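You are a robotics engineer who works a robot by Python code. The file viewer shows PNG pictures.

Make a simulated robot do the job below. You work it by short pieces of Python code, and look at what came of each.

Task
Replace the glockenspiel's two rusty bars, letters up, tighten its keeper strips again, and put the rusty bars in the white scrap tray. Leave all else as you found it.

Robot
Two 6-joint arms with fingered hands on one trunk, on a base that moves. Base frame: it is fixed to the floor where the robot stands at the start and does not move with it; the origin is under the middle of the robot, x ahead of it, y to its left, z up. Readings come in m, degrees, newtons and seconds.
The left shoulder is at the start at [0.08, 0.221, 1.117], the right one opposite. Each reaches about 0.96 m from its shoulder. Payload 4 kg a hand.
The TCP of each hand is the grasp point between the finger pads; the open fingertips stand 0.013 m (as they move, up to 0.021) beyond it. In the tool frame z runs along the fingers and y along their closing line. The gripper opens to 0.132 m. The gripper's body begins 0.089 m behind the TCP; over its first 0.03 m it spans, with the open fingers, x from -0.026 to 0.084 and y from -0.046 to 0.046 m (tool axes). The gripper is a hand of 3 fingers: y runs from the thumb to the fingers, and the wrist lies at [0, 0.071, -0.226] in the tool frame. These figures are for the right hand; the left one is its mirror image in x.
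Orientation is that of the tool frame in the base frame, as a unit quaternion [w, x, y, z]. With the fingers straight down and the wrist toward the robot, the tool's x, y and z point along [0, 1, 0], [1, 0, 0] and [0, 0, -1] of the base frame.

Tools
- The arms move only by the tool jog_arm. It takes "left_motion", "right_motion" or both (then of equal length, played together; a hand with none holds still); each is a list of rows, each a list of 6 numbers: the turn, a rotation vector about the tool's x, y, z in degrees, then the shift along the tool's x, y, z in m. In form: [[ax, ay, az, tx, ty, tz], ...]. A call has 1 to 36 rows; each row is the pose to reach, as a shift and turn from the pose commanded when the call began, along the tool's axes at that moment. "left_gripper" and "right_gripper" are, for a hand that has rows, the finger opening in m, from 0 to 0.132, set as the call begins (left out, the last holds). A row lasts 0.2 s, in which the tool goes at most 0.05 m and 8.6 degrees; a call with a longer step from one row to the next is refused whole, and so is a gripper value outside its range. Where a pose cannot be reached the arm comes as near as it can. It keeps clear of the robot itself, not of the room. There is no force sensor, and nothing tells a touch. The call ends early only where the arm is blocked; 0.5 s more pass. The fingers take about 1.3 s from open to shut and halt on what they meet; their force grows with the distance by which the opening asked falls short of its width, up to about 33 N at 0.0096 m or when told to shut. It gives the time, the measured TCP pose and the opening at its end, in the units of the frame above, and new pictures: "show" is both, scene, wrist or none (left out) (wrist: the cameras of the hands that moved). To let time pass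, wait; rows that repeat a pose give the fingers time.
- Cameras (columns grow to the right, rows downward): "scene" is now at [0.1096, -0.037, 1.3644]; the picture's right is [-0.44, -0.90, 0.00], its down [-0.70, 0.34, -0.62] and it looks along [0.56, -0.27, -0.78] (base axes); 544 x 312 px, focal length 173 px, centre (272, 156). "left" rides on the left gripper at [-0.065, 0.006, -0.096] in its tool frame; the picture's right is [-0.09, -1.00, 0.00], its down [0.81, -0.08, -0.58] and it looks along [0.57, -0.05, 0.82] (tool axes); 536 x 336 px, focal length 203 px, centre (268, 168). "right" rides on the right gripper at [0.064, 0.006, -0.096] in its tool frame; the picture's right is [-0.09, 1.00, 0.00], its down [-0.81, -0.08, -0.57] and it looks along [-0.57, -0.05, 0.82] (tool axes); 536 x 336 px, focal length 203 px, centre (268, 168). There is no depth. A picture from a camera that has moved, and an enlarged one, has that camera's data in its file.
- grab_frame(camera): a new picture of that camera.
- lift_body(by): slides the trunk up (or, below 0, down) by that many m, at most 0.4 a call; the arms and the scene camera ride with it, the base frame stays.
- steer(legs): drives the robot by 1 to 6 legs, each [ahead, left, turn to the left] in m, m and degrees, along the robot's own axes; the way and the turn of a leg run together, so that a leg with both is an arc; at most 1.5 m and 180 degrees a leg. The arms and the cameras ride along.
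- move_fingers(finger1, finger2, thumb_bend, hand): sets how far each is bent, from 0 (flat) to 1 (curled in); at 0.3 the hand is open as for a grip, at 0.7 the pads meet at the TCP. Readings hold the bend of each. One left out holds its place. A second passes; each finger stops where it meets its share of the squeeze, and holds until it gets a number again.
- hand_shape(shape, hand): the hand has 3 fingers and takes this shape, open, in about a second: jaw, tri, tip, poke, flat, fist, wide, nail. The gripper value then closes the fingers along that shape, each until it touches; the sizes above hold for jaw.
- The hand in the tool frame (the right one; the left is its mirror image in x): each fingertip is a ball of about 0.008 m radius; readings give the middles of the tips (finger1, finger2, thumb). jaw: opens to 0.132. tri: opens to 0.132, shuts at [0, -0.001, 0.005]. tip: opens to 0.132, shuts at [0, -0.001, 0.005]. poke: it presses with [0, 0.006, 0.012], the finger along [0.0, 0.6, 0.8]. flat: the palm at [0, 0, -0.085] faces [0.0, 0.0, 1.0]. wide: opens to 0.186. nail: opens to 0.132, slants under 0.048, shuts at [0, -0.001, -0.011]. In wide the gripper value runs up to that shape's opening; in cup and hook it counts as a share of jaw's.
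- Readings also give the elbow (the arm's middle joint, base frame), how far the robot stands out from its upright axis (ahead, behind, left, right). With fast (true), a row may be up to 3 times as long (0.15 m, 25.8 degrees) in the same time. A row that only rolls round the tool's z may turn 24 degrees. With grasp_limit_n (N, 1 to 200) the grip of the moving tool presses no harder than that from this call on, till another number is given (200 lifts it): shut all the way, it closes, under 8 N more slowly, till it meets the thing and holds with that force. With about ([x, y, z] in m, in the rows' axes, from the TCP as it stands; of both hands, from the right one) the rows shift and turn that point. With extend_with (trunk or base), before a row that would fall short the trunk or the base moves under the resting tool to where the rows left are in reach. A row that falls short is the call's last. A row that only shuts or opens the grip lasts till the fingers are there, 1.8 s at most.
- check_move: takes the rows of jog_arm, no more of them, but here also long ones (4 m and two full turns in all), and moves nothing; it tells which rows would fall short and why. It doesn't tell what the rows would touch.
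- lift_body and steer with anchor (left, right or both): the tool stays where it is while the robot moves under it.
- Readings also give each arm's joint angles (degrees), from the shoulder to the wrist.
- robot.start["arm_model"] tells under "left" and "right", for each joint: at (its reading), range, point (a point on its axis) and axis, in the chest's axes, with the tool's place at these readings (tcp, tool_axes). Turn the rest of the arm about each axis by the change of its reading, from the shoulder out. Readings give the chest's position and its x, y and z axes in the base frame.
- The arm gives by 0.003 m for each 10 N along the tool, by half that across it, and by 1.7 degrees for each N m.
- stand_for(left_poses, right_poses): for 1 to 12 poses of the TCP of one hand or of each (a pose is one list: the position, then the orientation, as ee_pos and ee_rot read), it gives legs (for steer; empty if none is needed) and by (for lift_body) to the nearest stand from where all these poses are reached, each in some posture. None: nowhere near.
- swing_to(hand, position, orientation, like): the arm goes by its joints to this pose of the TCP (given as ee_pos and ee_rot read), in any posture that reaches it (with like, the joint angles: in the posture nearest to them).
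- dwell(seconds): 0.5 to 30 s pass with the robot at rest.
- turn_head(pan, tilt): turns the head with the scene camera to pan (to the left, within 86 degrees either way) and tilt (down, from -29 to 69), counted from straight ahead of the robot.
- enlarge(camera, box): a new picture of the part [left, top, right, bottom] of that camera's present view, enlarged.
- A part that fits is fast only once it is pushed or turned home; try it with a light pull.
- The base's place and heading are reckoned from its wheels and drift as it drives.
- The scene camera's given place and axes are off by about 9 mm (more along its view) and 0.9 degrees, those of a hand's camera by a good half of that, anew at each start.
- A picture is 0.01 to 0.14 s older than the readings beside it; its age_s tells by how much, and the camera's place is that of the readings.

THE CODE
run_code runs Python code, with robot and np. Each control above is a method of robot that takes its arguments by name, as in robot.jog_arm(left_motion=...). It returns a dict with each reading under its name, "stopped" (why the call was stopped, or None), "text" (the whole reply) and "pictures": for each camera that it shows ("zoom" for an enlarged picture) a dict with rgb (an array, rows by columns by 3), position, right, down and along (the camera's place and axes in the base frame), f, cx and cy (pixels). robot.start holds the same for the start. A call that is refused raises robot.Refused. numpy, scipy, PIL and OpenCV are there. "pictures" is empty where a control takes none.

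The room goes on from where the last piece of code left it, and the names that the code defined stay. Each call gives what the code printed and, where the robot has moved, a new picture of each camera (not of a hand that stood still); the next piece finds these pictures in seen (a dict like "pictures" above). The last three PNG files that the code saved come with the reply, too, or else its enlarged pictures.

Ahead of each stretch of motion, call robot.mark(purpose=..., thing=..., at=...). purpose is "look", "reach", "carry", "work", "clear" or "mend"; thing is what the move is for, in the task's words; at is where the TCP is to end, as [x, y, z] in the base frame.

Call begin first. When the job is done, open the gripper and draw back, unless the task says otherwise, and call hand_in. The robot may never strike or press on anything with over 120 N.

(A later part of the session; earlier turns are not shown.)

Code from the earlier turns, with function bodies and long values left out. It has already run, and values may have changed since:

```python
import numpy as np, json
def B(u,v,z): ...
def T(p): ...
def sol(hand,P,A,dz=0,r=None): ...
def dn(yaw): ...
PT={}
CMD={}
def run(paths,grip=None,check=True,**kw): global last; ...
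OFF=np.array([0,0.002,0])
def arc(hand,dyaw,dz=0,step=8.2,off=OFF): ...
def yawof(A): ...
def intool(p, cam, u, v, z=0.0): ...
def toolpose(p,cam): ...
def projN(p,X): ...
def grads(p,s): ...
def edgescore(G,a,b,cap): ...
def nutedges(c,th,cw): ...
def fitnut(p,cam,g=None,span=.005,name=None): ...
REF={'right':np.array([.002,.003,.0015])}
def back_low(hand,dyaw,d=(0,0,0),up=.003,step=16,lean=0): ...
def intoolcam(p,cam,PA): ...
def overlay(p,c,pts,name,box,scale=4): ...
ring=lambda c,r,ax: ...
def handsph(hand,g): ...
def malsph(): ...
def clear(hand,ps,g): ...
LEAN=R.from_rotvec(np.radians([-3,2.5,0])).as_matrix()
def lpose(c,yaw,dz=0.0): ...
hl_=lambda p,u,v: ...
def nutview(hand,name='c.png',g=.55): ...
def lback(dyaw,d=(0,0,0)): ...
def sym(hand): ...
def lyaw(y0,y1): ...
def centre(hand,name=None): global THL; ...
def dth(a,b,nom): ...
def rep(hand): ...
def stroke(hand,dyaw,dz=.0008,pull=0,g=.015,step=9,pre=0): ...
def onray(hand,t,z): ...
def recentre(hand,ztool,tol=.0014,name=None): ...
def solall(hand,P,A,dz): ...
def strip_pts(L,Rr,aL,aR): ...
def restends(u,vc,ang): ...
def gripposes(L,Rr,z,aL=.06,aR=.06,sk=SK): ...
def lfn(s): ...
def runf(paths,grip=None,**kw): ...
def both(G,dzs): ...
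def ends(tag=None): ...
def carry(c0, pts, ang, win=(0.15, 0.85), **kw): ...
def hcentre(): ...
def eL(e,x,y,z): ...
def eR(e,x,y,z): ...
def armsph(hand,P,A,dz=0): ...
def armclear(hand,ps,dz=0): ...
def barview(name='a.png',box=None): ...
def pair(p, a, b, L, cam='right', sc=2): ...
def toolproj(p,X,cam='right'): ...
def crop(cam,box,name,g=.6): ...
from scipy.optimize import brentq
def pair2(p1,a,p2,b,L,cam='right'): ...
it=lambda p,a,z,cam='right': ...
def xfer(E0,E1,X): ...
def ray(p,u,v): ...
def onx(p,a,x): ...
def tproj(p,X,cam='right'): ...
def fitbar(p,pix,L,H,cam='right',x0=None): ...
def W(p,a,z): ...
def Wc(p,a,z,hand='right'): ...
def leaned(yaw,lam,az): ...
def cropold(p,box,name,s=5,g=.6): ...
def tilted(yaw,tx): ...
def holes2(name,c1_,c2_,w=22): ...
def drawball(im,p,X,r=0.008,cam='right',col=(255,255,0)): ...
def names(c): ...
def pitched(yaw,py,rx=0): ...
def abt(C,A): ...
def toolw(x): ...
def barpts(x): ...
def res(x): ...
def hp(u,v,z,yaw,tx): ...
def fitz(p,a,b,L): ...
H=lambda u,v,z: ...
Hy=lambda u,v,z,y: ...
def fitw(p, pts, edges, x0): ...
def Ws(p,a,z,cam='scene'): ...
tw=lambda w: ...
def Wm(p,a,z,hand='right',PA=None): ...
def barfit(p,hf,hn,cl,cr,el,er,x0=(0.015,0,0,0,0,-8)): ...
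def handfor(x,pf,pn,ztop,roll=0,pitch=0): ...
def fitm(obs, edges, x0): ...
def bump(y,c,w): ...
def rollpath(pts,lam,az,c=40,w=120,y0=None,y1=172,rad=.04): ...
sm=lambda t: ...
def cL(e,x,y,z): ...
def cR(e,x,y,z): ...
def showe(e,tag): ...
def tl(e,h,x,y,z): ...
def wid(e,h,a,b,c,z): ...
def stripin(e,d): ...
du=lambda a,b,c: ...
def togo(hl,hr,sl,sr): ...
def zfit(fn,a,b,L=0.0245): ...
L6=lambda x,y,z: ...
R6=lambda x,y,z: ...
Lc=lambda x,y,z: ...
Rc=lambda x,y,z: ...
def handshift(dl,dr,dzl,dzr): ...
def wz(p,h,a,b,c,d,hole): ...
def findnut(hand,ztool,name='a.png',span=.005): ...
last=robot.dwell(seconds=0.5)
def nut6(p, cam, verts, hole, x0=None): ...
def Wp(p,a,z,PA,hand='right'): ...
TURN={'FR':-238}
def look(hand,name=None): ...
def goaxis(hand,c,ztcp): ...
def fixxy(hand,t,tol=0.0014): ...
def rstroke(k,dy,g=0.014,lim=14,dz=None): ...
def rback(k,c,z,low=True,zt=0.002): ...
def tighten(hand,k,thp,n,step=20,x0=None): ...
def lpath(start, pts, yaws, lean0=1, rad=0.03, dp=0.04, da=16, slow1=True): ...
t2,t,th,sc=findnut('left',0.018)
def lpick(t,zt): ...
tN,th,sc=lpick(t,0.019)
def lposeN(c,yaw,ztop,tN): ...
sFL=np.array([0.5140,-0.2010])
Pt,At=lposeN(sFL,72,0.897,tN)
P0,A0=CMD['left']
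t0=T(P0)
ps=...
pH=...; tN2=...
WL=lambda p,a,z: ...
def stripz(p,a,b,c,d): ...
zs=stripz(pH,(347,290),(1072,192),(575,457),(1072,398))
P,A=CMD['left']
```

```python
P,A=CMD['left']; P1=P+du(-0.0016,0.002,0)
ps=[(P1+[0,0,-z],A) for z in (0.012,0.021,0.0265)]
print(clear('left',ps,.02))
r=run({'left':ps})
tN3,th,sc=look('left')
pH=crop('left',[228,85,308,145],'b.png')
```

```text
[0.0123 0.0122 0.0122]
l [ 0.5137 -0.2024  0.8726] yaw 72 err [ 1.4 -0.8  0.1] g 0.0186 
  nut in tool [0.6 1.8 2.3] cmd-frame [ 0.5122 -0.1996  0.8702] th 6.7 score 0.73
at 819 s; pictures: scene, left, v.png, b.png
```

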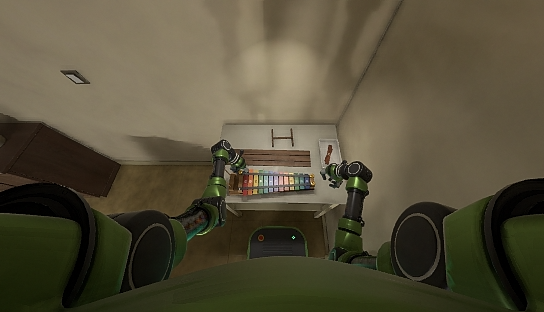

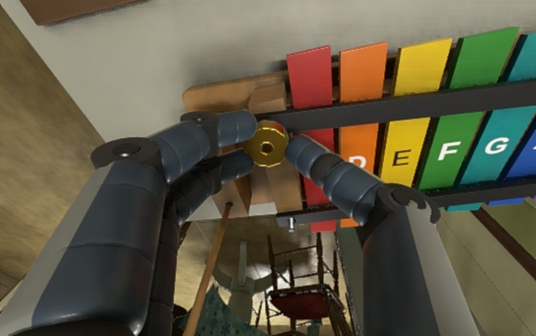

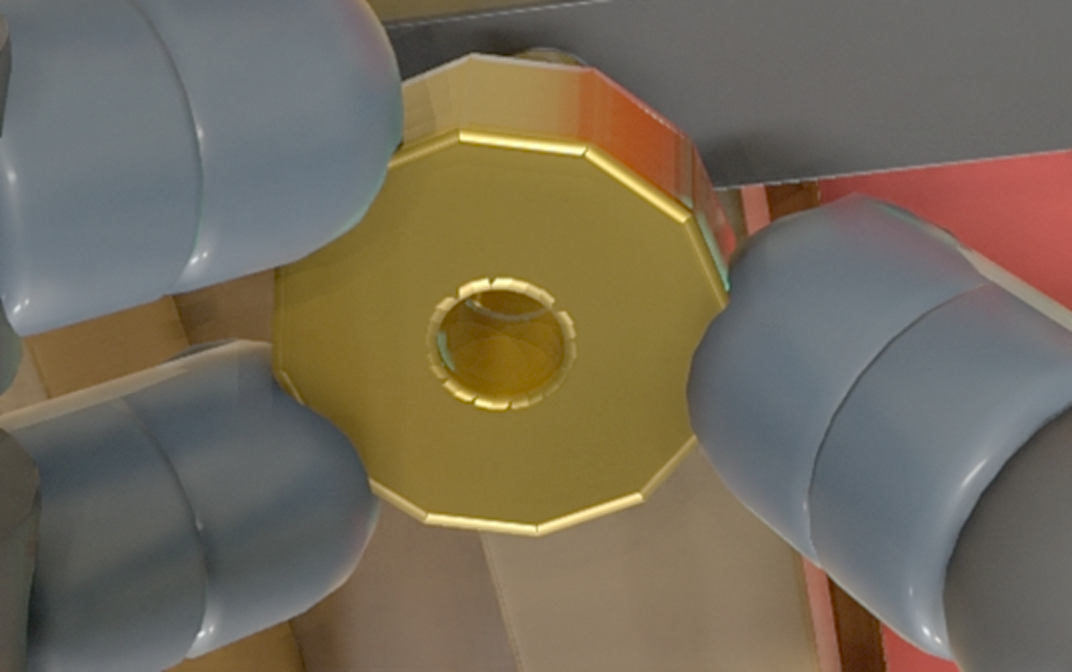

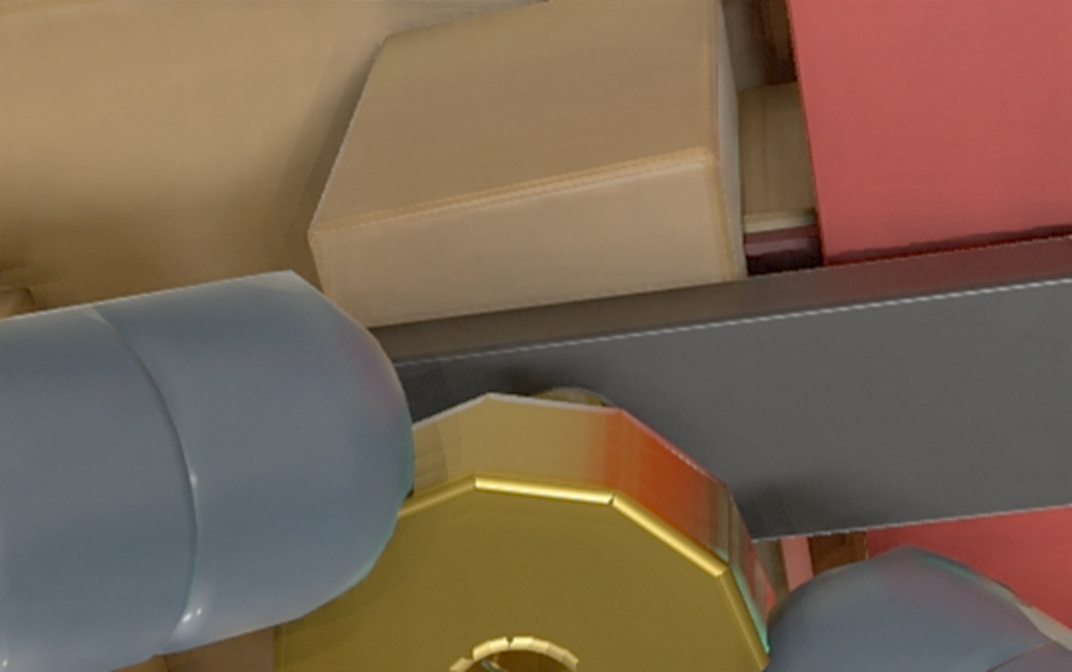

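```python
Pprev=(P,A)
for a,b in (((341,177),(310,232)),((682,104),(710,153))):
    print(Wp(pH,(a[0],a[1]-56),0.836,Pprev,'left'),WL(pH,b,0.836))
print(stripz(pH,(398,364),(1072,277),(752,540),(1072,505)))
```

```text
[ 0.5256 -0.1878  0.836 ] [ 0.5259 -0.1879  0.836 ]
[ 0.5257 -0.2112  0.836 ] [ 0.5257 -0.2113  0.836 ]
0.8399764056949197
at 819 s; pictures: none, as the robot has not moved
```

```python
P,A=CMD['left']
r=run({'left':[(P+[0,0,-z],A) for z in (0.004,0.0075,0.0105,0.013)]})
print(last['left_fingertips'])
tN4,th0,sc=look('left','a.png')
pz=crop('left',[252,136,280,160],'b.png',.4)
```

```text
l [ 0.5135 -0.2012  0.8622] yaw 72 err [1.2 0.4 2.7] g 0.0179 
[[-0.0115, 0.0144, 0.0035], [0.0123, 0.0144, 0.0039], [0.0006, -0.0184, 0.0035]]
  nut in tool [0.6 1.6 1.7] cmd-frame [ 0.5122 -0.1997  0.8578] th 7.4 score 0.73
at 820 s; pictures: scene, left, v.png, a.png, b.png
```

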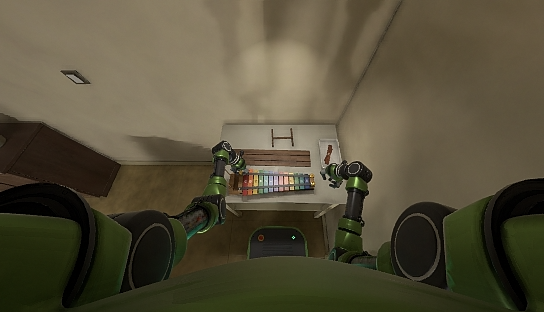

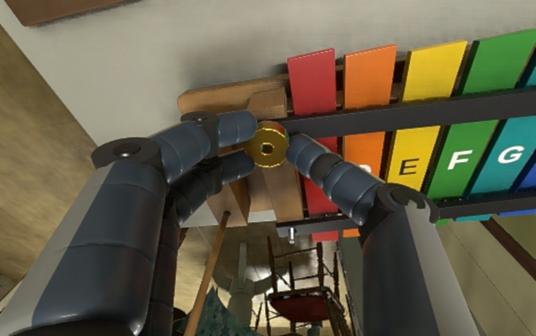

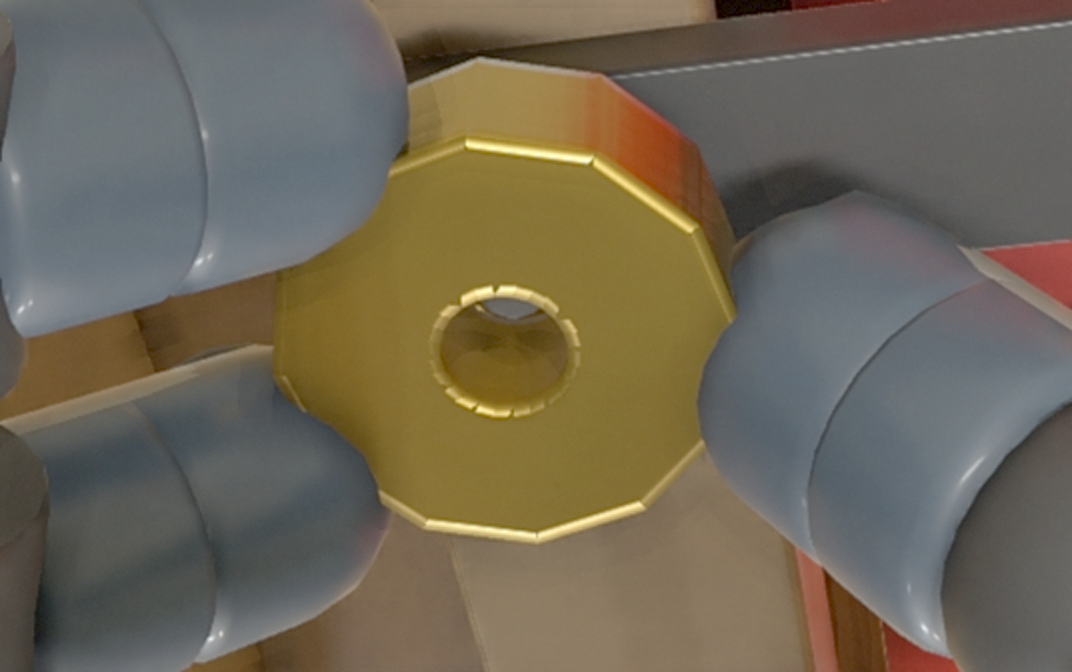

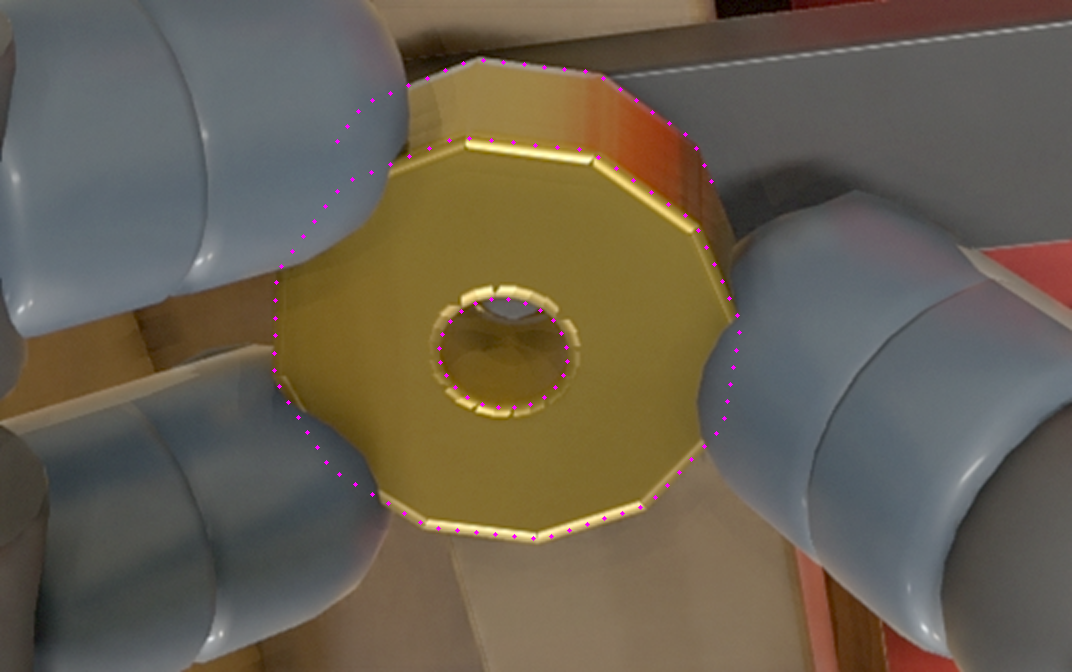

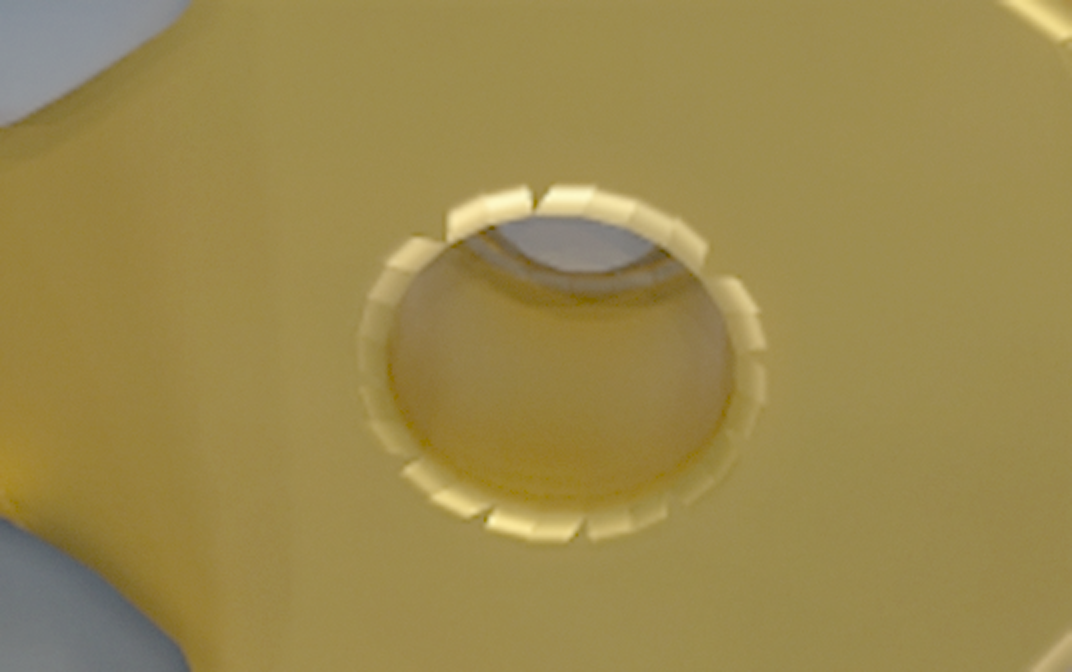

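```python
for m in ('mal1','mal2'): PT[m]=PT[m]+du(-0.002,0.001,0)
robot.mark(purpose='work',thing='thumb nut of the far keeper strip, left end',at=(CMD['left'][0]-[0,0,0.002]).tolist())
ps=arc('left',-119,dz=0.0002,step=8.5,off=np.r_[tN4[:2],0.0017])
cl=clear('left',ps,.02); print(np.round(cl,3),[round(sol('left',*q)[0][5]) for q in ps[::3]])
assert cl.min()>0.004
r=run({'left':ps},grasp_limit_n=11); TURN['FL']=-119
tN5,th1,sc=look('left'); print('turned',dth(th0,th1,-116),last['left_fingertips'])
P,A=CMD['left']
r=run({'left':[(P+[0,0,0.003],A),(P+[0,0,0.0055],A)]})
tN6,th1,sc=look('left','a.png')
pz=crop('left',[252,134,280,158],'b.png',.4)
```

```text
[0.019 0.025 0.026 0.022 0.018 0.015 0.013 0.012 0.012 0.013 0.015 0.017 0.015 0.014] [-94, -101, -105, -105, -101]
l [ 0.5131 -0.1995  0.8627] yaw -47 err [ 2.7 -0.6  3. ] g 0.018 
  nut in tool [0.5 2.7 1.7] cmd-frame [ 0.5128 -0.2005  0.8581] th 4.8 score 0.72
turned -122.63802456455628 [[-0.0115, 0.0144, 0.0035], [0.0122, 0.0143, 0.0052], [-0.0003, -0.0168, 0.0034]]
l [ 0.5124 -0.1986  0.8628] yaw -47 err [ 1.9  0.3 -2.4] g 0.0159 
  nut in tool [0.3 2.8 2.8] cmd-frame [ 0.5128 -0.2007  0.8625] th 6.1 score 0.72
at 824 s; pictures: scene, left, v.png, a.png, b.png
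```

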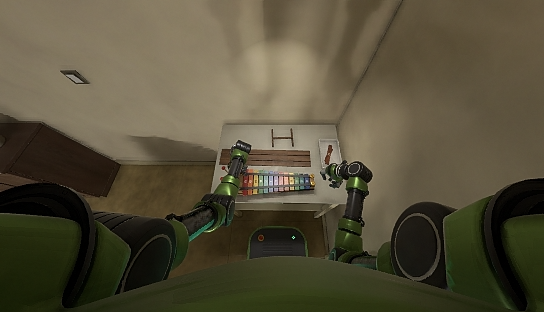

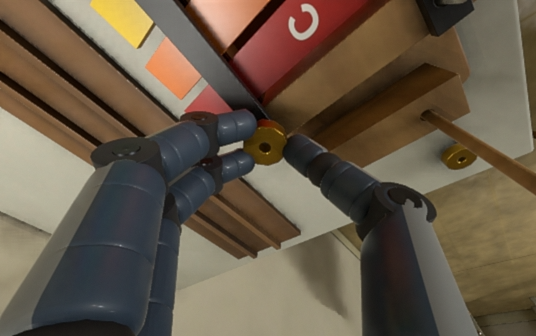

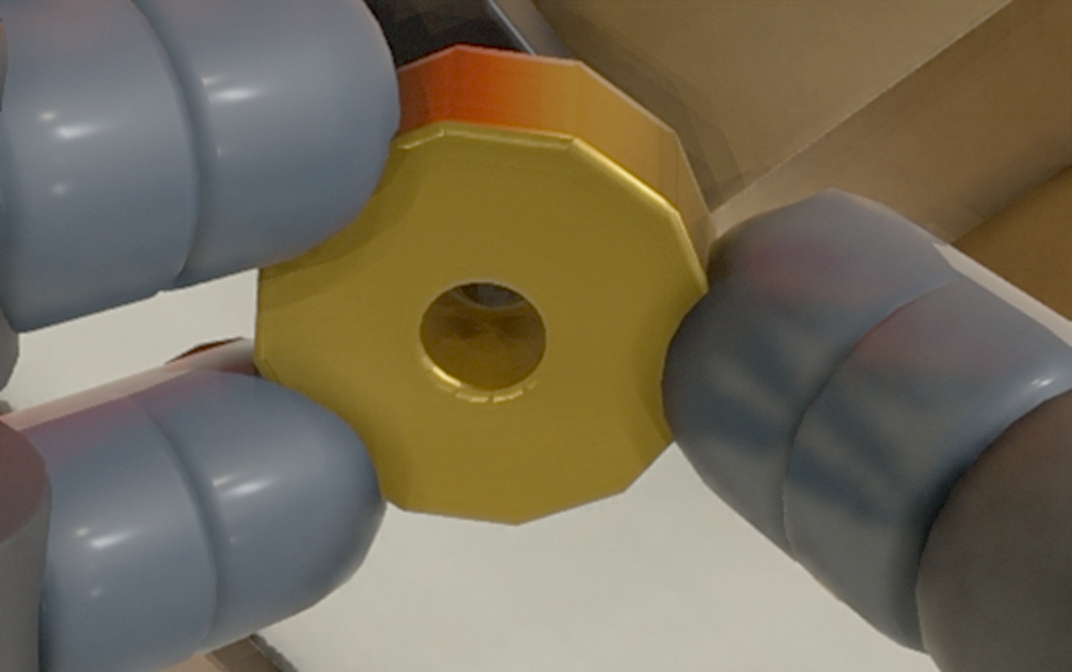

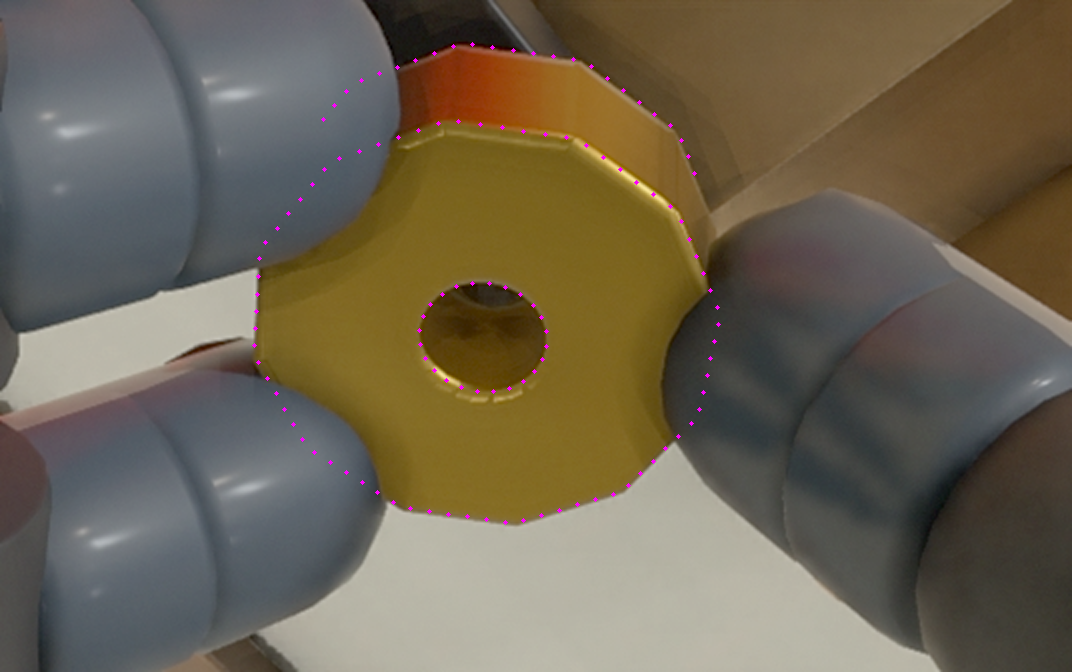

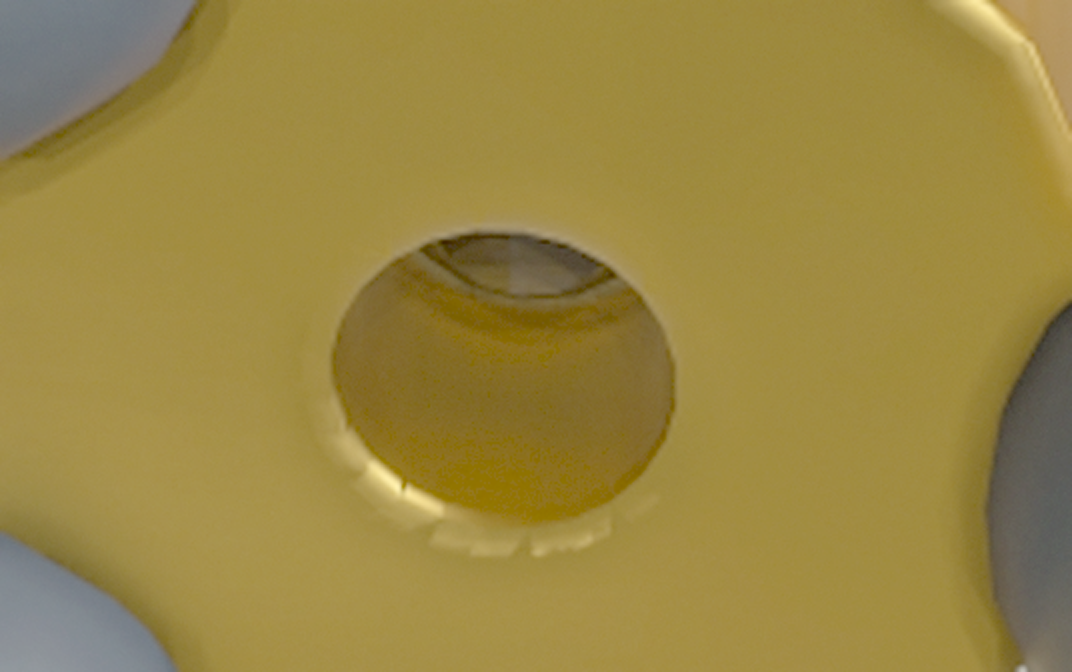

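```python
SECT={'FL':(72,-47),'NL':(43,-77)}; AX={'FL':np.array([0.5126,-0.2002])}; DONE={'FL':121}; ZTOP={'FL':0.8562}
def ztop(k): return ZTOP[k]+max(0,1440-DONE[k])/360*0.001
def lreturn(k,zt=0.0022,g=0.031):
    y1=SECT[k][0]; P,A=CMD['left']; c=AX[k]
    d=B(c[0],c[1],0)-(P+A@OFF); d[2]=ztop(k)+zt-P[2]
    ps=lback(y1-yawof(A),d); cl=clear('left',ps,g); assert cl.min()>0.003,cl
    runf({'left':ps},{'left':g})
    t,th,sc=look('left','a.png'); assert sc>0.65
    P,A=CMD['left']; t=onray('left',t,float(np.clip(t[2],zt-0.0012,zt+0.0012))); e=(A@(t-np.r_[0.0004,0.0022,t[2]]))
    assert np.linalg.norm(e)<0.005
    if np.linalg.norm(e[:2])>0.0016: run({'left':[(P+np.r_[e[:2],0],A)]})
    AX[k]=AX[k]+0.5*(T(e)-T(np.zeros(3)))[:2]
    return th
def lstroke(k,th0,dy=None,g=0.014,lim=14):
    dy=SECT[k][1]-yawof(CMD['left'][1]) if dy is None else dy
    ps=[CMD['left']]+arc('left',dy,dy/360*0.001,8.55); cl=clear('left',ps,.02); assert cl.min()>0.004,cl
    run({'left':ps},{'left':g},grasp_limit_n=lim)
    t,th1,sc=look('left'); m=dth(th0,th1,dy+4); DONE[k]-=m; print('  turned %.1f done %.0f sym %.4f'%(m,DONE[k],sym('left')))
    assert sc>0.5 and np.linalg.norm((onray('left',t,0.002)-REF['left'])[:2])<0.004
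    return th1
for i in range(5):
    th0=lreturn('FL'); th1=lstroke('FL',th0)
pz=crop('left',[252,134,280,158],'b.png',.4)
```

```text
l [ 0.5125 -0.2015  0.8628] yaw 72 err [0.5 0.6 0.7] g 0.0315 
  nut in tool [0.1 1.6 1.4] cmd-frame [ 0.5124 -0.2005  0.8608] th 6.8 score 0.89
l [ 0.5151 -0.1986  0.8606] yaw -47 err [ 3.9  0.2 -1.1] g 0.0182 
  nut in tool [-0.5  3.   1.2] cmd-frame [ 0.513  -0.2013  0.8607] th 14.7 score 0.80
  turned -112.2 done 233 sym 0.0016
l [ 0.5141 -0.2022  0.8623] yaw 72 err [2.  0.2 0.5] g 0.0321 
  nut in tool [0.9 2.7 2. ] cmd-frame [ 0.512  -0.1995  0.8599] th 14.8 score 0.91
l [ 0.5125 -0.1988  0.8626] yaw -47 err [1.2 0.3 1.2] g 0.0171 
  nut in tool [0.6 3.2 2.7] cmd-frame [ 0.5141 -0.2011  0.8589] th 15.7 score 0.73
  turned -119.1 done 352 sym 0.0001
l [ 0.5138 -0.2017  0.8608] yaw 72 err [ 1.9  0.5 -0.6] g 0.0305 
  nut in tool [0. 2. 1.] cmd-frame [ 0.5125 -0.2002  0.8605] th 17.1 score 0.90
l [ 0.513  -0.1987  0.8604] yaw -47 err [ 1.8  0.1 -0.7] g 0.0185 
  nut in tool [-0.1  3.6  1.4] cmd-frame [ 0.5136 -0.2015  0.8599] th 15.1 score 0.77
  turned -122.0 done 474 sym 0.0005
l [ 0.5137 -0.2022  0.8614] yaw 72 err [1.7 0.1 0.3] g 0.0322 
  nut in tool [0.1 2.5 1.6] cmd-frame [ 0.5126 -0.1998  0.8597] th 15.7 score 0.91
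l [ 0.5126 -0.1982  0.8611] yaw -47 err [1.3 0.7 0.3] g 0.0178 
  nut in tool [0.7 3.3 1.8] cmd-frame [ 0.5141 -0.2009  0.8592] th 22.6 score 0.74
  turned -113.1 done 587 sym 0.0004
l [ 0.5136 -0.2018  0.8605] yaw 72 err [ 1.3  0.4 -0.3] g 0.0298 
  nut in tool [0.3 2.4 1.6] cmd-frame [ 0.5127 -0.1997  0.8594] th 23.1 score 0.88
l [ 0.513 -0.199  0.861] yaw -47 err [ 1.6 -0.2  0.6] g 0.0185 
  nut in tool [0.5 3.3 1.5] cmd-frame [ 0.5141 -0.2009  0.8591] th 22.7 score 0.72
  turned -120.5 done 708 sym 0.0005
at 862 s; pictures: scene, left, a.png, v.png, b.png
```

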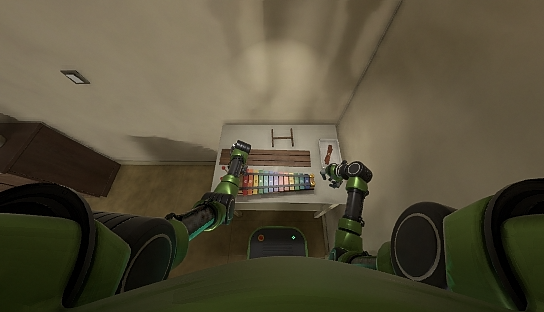

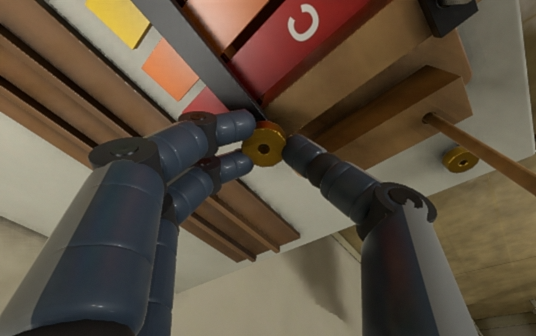

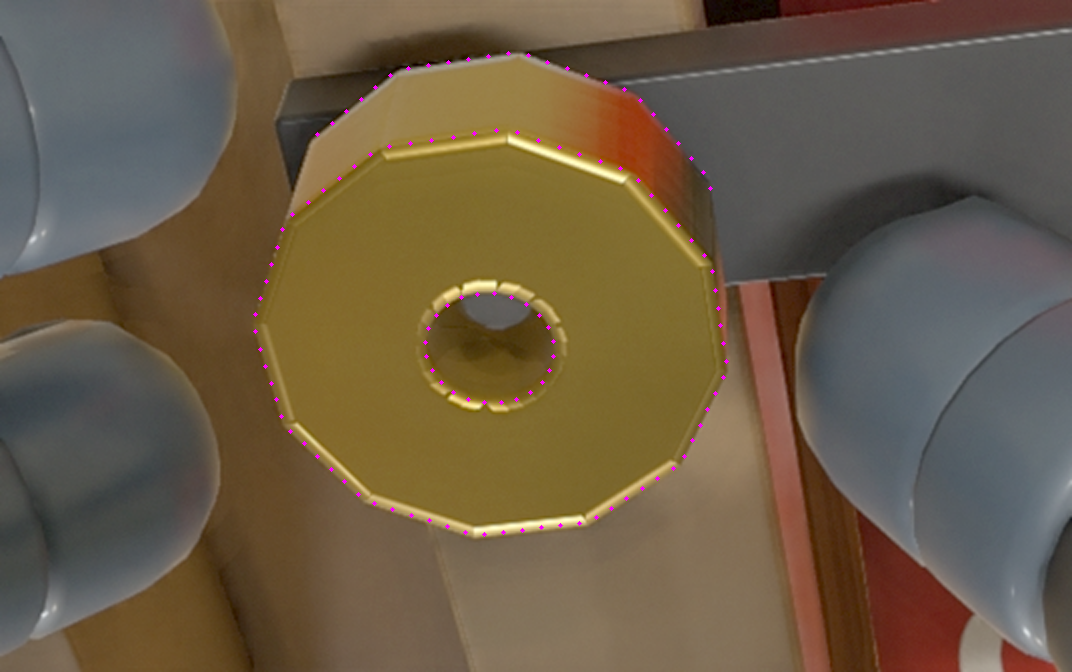

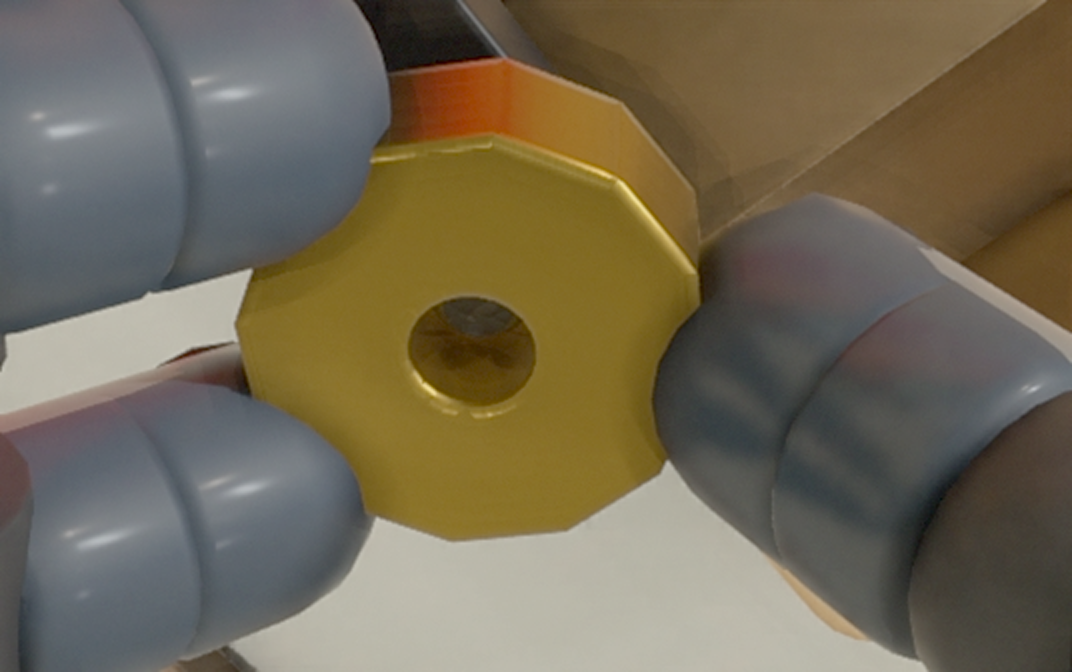

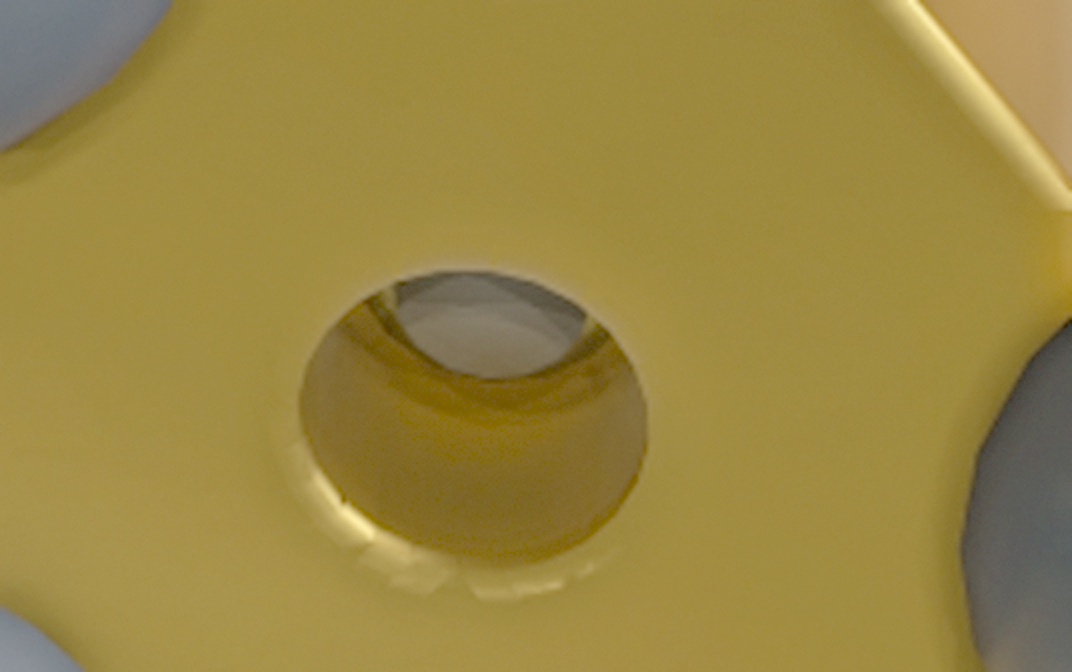

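```python
ZTOP['FL']=0.8570
for i in range(5):
    th0=lreturn('FL'); th1=lstroke('FL',th0)
pz=crop('left',[252,134,280,158],'b.png',.4)
```

```text
l [ 0.5137 -0.2019  0.8606] yaw 72 err [ 1.3  0.3 -0.6] g 0.0308 
  nut in tool [0.6 2.2 2.2] cmd-frame [ 0.5123 -0.1997  0.8592] th 22.6 score 0.89
l [ 0.5135 -0.1999  0.8602] yaw -47 err [ 1.9 -1.1 -0.7] g 0.0188 
  nut in tool [0.2 3.2 2.1] cmd-frame [ 0.514 -0.201  0.859] th 0.4 score 0.76
  turned -112.1 done 820 sym 0.0020
l [ 0.5136 -0.2022  0.8602] yaw 72 err [ 1.4 -0.1 -0.7] g 0.032 
  nut in tool [0.2 2.3 2.3] cmd-frame [ 0.5127 -0.1997  0.8588] th 1.6 score 0.88
l [ 0.5138 -0.1988  0.8615] yaw -47 err [ 2.3 -0.1  0.9] g 0.0172 
  nut in tool [0.2 3.  2.4] cmd-frame [ 0.5138 -0.2008  0.8584] th 3.9 score 0.71
  turned -117.7 done 938 sym 0.0016
l [ 0.5136 -0.2004  0.8601] yaw 72 err [ 1.3  1.7 -0.5] g 0.0317 
  nut in tool [-0.2  2.1  2.7] cmd-frame [ 0.513 -0.2    0.858] th 2.5 score 0.87
l [ 0.5152 -0.1983  0.8596] yaw -47 err [ 3.6  0.5 -0.7] g 0.0198 
  nut in tool [-0.2  3.   2.5] cmd-frame [ 0.5136 -0.2011  0.858 ] th 3.5 score 0.75
  turned -119.1 done 1057 sym 0.0011
l [ 0.5124 -0.2026  0.8598] yaw 72 err [-0.1 -0.3 -0.5] g 0.0303 
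  nut in tool [-0.2  2.5  1.9] cmd-frame [ 0.5135 -0.1998  0.8585] th 4.0 score 0.88
l [ 0.5138 -0.1983  0.8596] yaw -47 err [ 2.   0.5 -0.3] g 0.0175 
  nut in tool [0.5 3.1 2.4] cmd-frame [ 0.5144 -0.2008  0.8578] th 9.6 score 0.73
  turned -114.3 done 1171 sym 0.0007
l [ 0.5133 -0.2033  0.8598] yaw 72 err [ 0.4 -1.2 -0.1] g 0.0305 
  nut in tool [0.4 2.8 2.3] cmd-frame [ 0.5133 -0.1992  0.8578] th 11.0 score 0.90
l [ 0.5138 -0.1989  0.8585] yaw -47 err [ 1.6 -0.1 -1.1] g 0.018 
  nut in tool [0.6 3.1 2.3] cmd-frame [ 0.5149 -0.2007  0.8576] th 9.1 score 0.72
  turned -121.9 done 1293 sym 0.0005
at 898 s; pictures: scene, a.png, v.png, b.png
```

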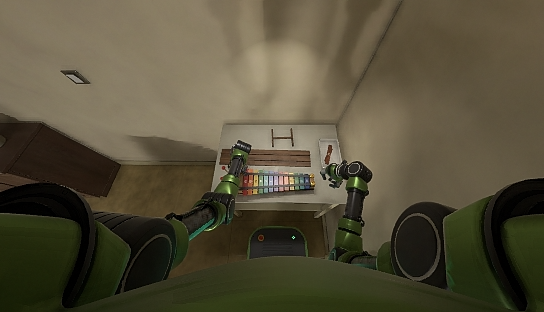

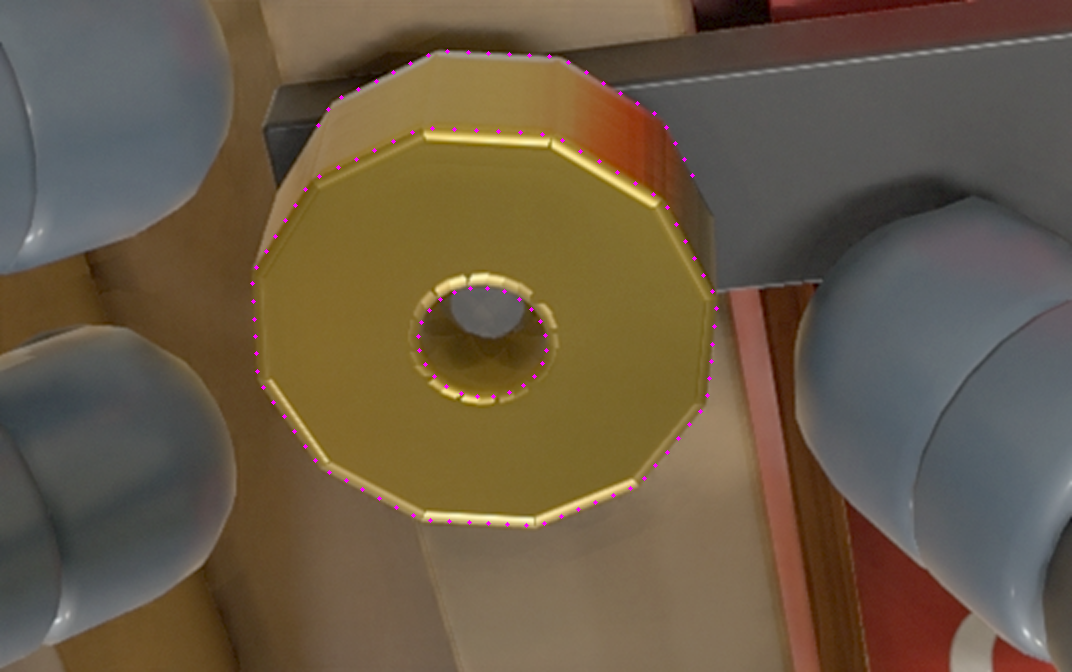

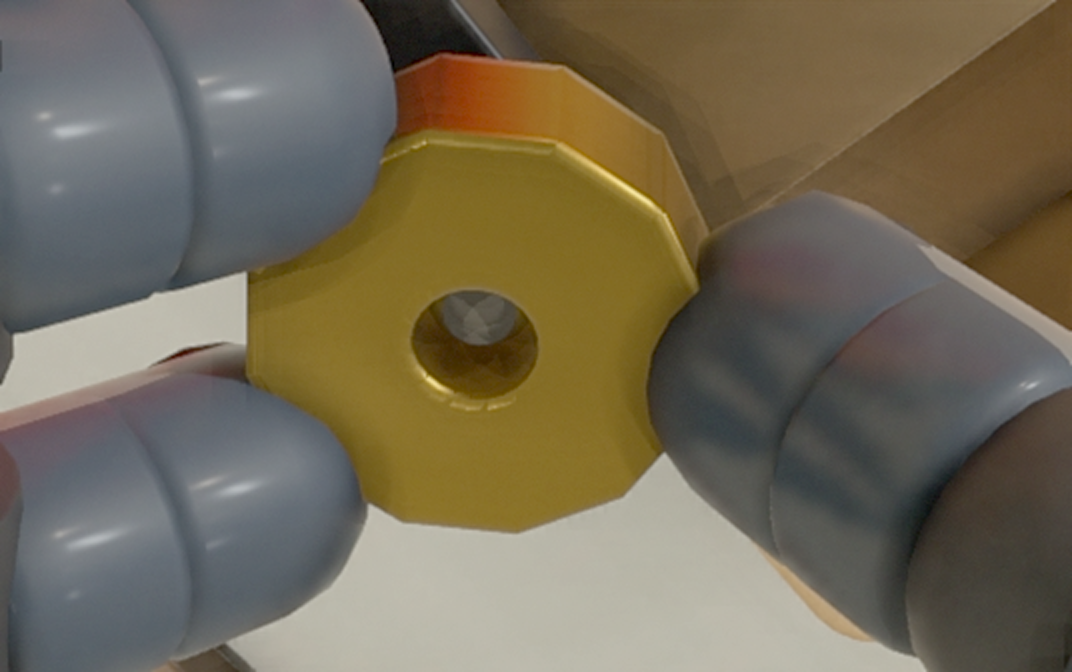

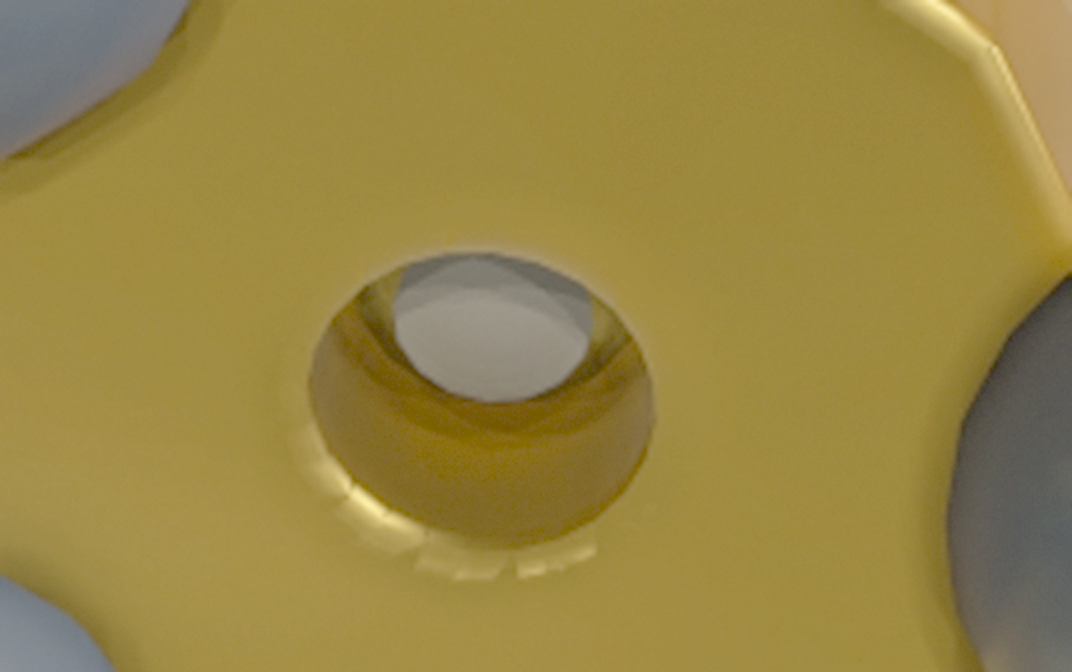

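```python
th0=lreturn('FL',zt=0.002)
thp=lstroke('FL',th0,dy=-39,g=0.011,lim=28)
def ltighten(k,thp,step=20):
    stalled=False
    while yawof(CMD['left'][1])-step>=SECT[k][1]-0.5:
        ps=arc('left',-step,0,8.5); assert clear('left',ps,.02).min()>0.004
        run({'left':ps}); t,th1,sc=look('left','a.png'); moved=dth(thp,th1,-step/2); thp=th1; DONE[k]-=moved
        print('  nut turned %.1f done %.0f sym %.4f'%(moved,DONE[k],sym('left')))
        if moved>-step*0.3 or sc<0.5 or np.linalg.norm((onray('left',t,0.002)-REF['left'])[:2])>0.0035: stalled=True; break
    return thp,stalled
thp,st=ltighten('FL',thp); print(st)
```

```text
l [ 0.5142 -0.2035  0.8597] yaw 72 err [ 1.2 -1.6  0.3] g 0.0317 
  nut in tool [1.5 2.1 2.3] cmd-frame [ 0.5122 -0.1993  0.8573] th 9.0 score 0.90
l [ 0.5124 -0.202   0.8589] yaw 33 err [ 0.5 -1.  -0.4] g 0.0222 
  nut in tool [0.2 3.  0.6] cmd-frame [ 0.5144 -0.1993  0.8589] th 10.1 score 0.67
  turned -28.9 done 1322 sym 0.0022
l [ 0.5119 -0.2012  0.8591] yaw 13 err [ 0.3 -0.7 -0.2] g 0.0221 
  nut in tool [0.2 3.1 0.7] cmd-frame [ 0.5147 -0.1995  0.8588] th 20.3 score 0.65
  nut turned -19.9 done 1342 sym 0.0022
l [ 0.5122 -0.2012  0.8585] yaw -7 err [ 0.6 -1.5 -0.8] g 0.0221 
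  nut in tool [0.7 3.2 1.8] cmd-frame [ 0.515  -0.1993  0.8577] th 0.4 score 0.64
  nut turned -19.9 done 1362 sym 0.0016
l [ 0.5123 -0.2001  0.8582] yaw -27 err [ 0.5 -1.  -1.1] g 0.0221 
  nut in tool [0.7 3.3 1.7] cmd-frame [ 0.5152 -0.1999  0.8578] th 10.0 score 0.69
  nut turned -20.4 done 1382 sym 0.0016
l [ 0.5136 -0.1992  0.8582] yaw -47 err [ 1.4 -0.7 -1.1] g 0.0216 
  nut in tool [0.5 3.2 1.3] cmd-frame [ 0.5149 -0.2005  0.8582] th 21.4 score 0.69
  nut turned -18.6 done 1401 sym 0.0016
False
at 908 s; pictures: scene, left, v.png, a.png
```

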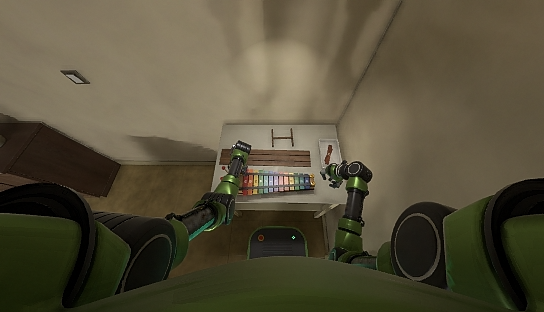

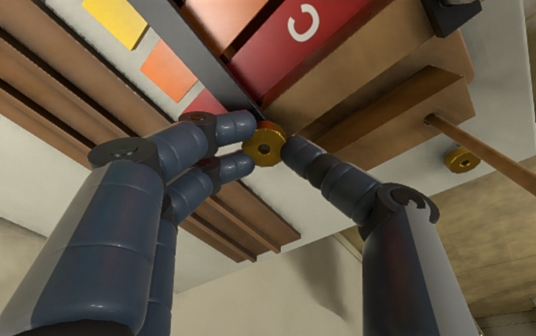

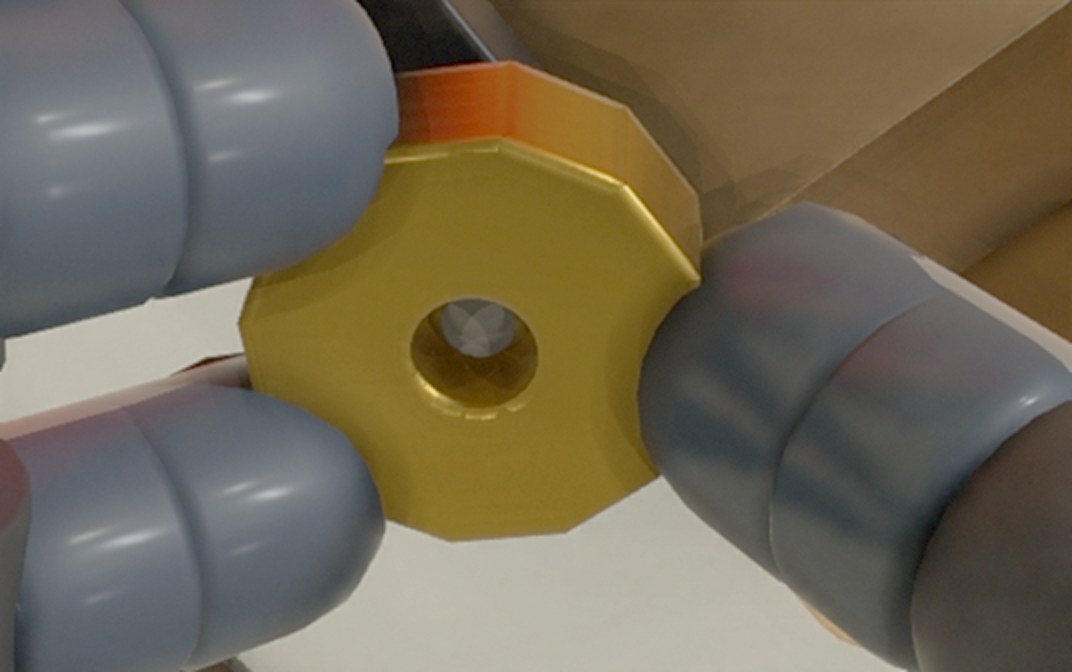

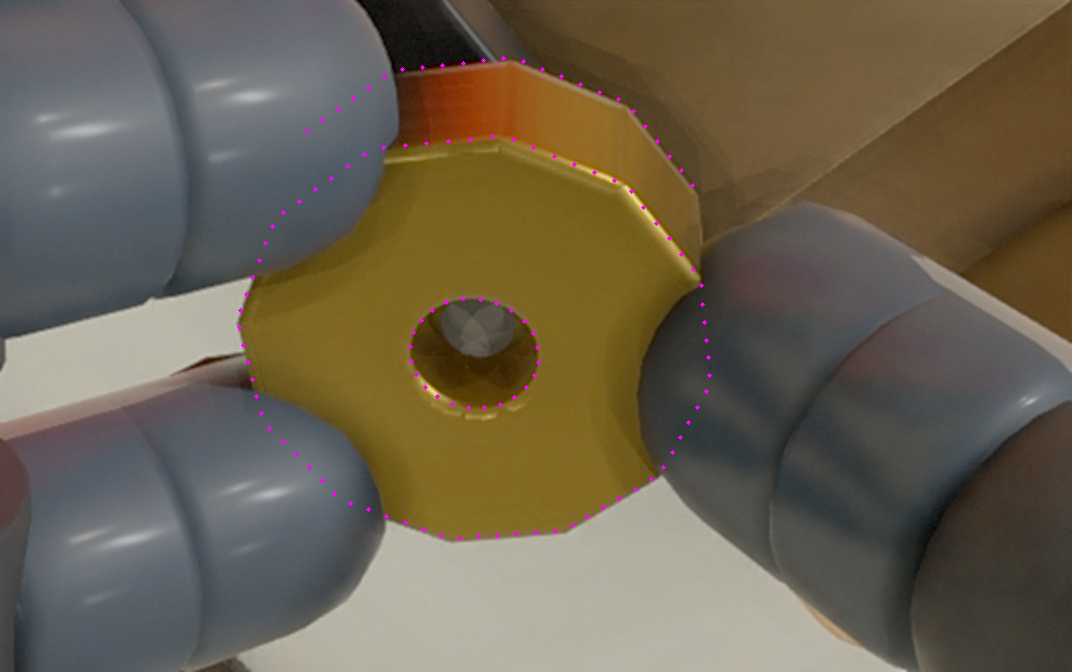

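```python
th0=lreturn('FL',zt=0.002)
thp=lstroke('FL',th0,dy=-19,g=0.010,lim=33)
thp,st=ltighten('FL',thp); print(st)
pz=crop('left',[252,134,280,158],'b.png',.4)
```

```text
l [ 0.5097 -0.2026  0.8593] yaw 72 err [-2.8 -0.8  0.2] g 0.031 
  nut in tool [-2.7  2.8  1.9] cmd-frame [ 0.5159 -0.1998  0.8572] th 21.9 score 0.85
l [ 0.5099 -0.2029  0.8589] yaw 72 err [-5.7 -0.8 -0.2] g 0.0308 
l [ 0.5097 -0.2009  0.8571] yaw 54 err [-5.4  1.  -2. ] g 0.0206 
  nut in tool [-3.8  4.2  1.2] cmd-frame [ 0.5206 -0.2007  0.8579] th 17.3 score 0.57
  turned -4.5 done 1405 sym 0.0106
Traceback (most recent call last):
  File "code331", line 2, in <module>
    thp=lstroke('FL',th0,dy=-19,g=0.010,lim=33)
  File "code328", line 19, in lstroke
    assert sc>0.5 and np.linalg.norm((onray('left',t,0.002)-REF['left'])[:2])<0.004
           ^^^^^^^^^^^^^^^^^^^^^^^^^^^^^^^^^^^^^^^^^^^^^^^^^^^^^^^^^^^^^^^^^^^^^^^^
AssertionError
at 914 s; pictures: scene, left, a.png, v.png
```

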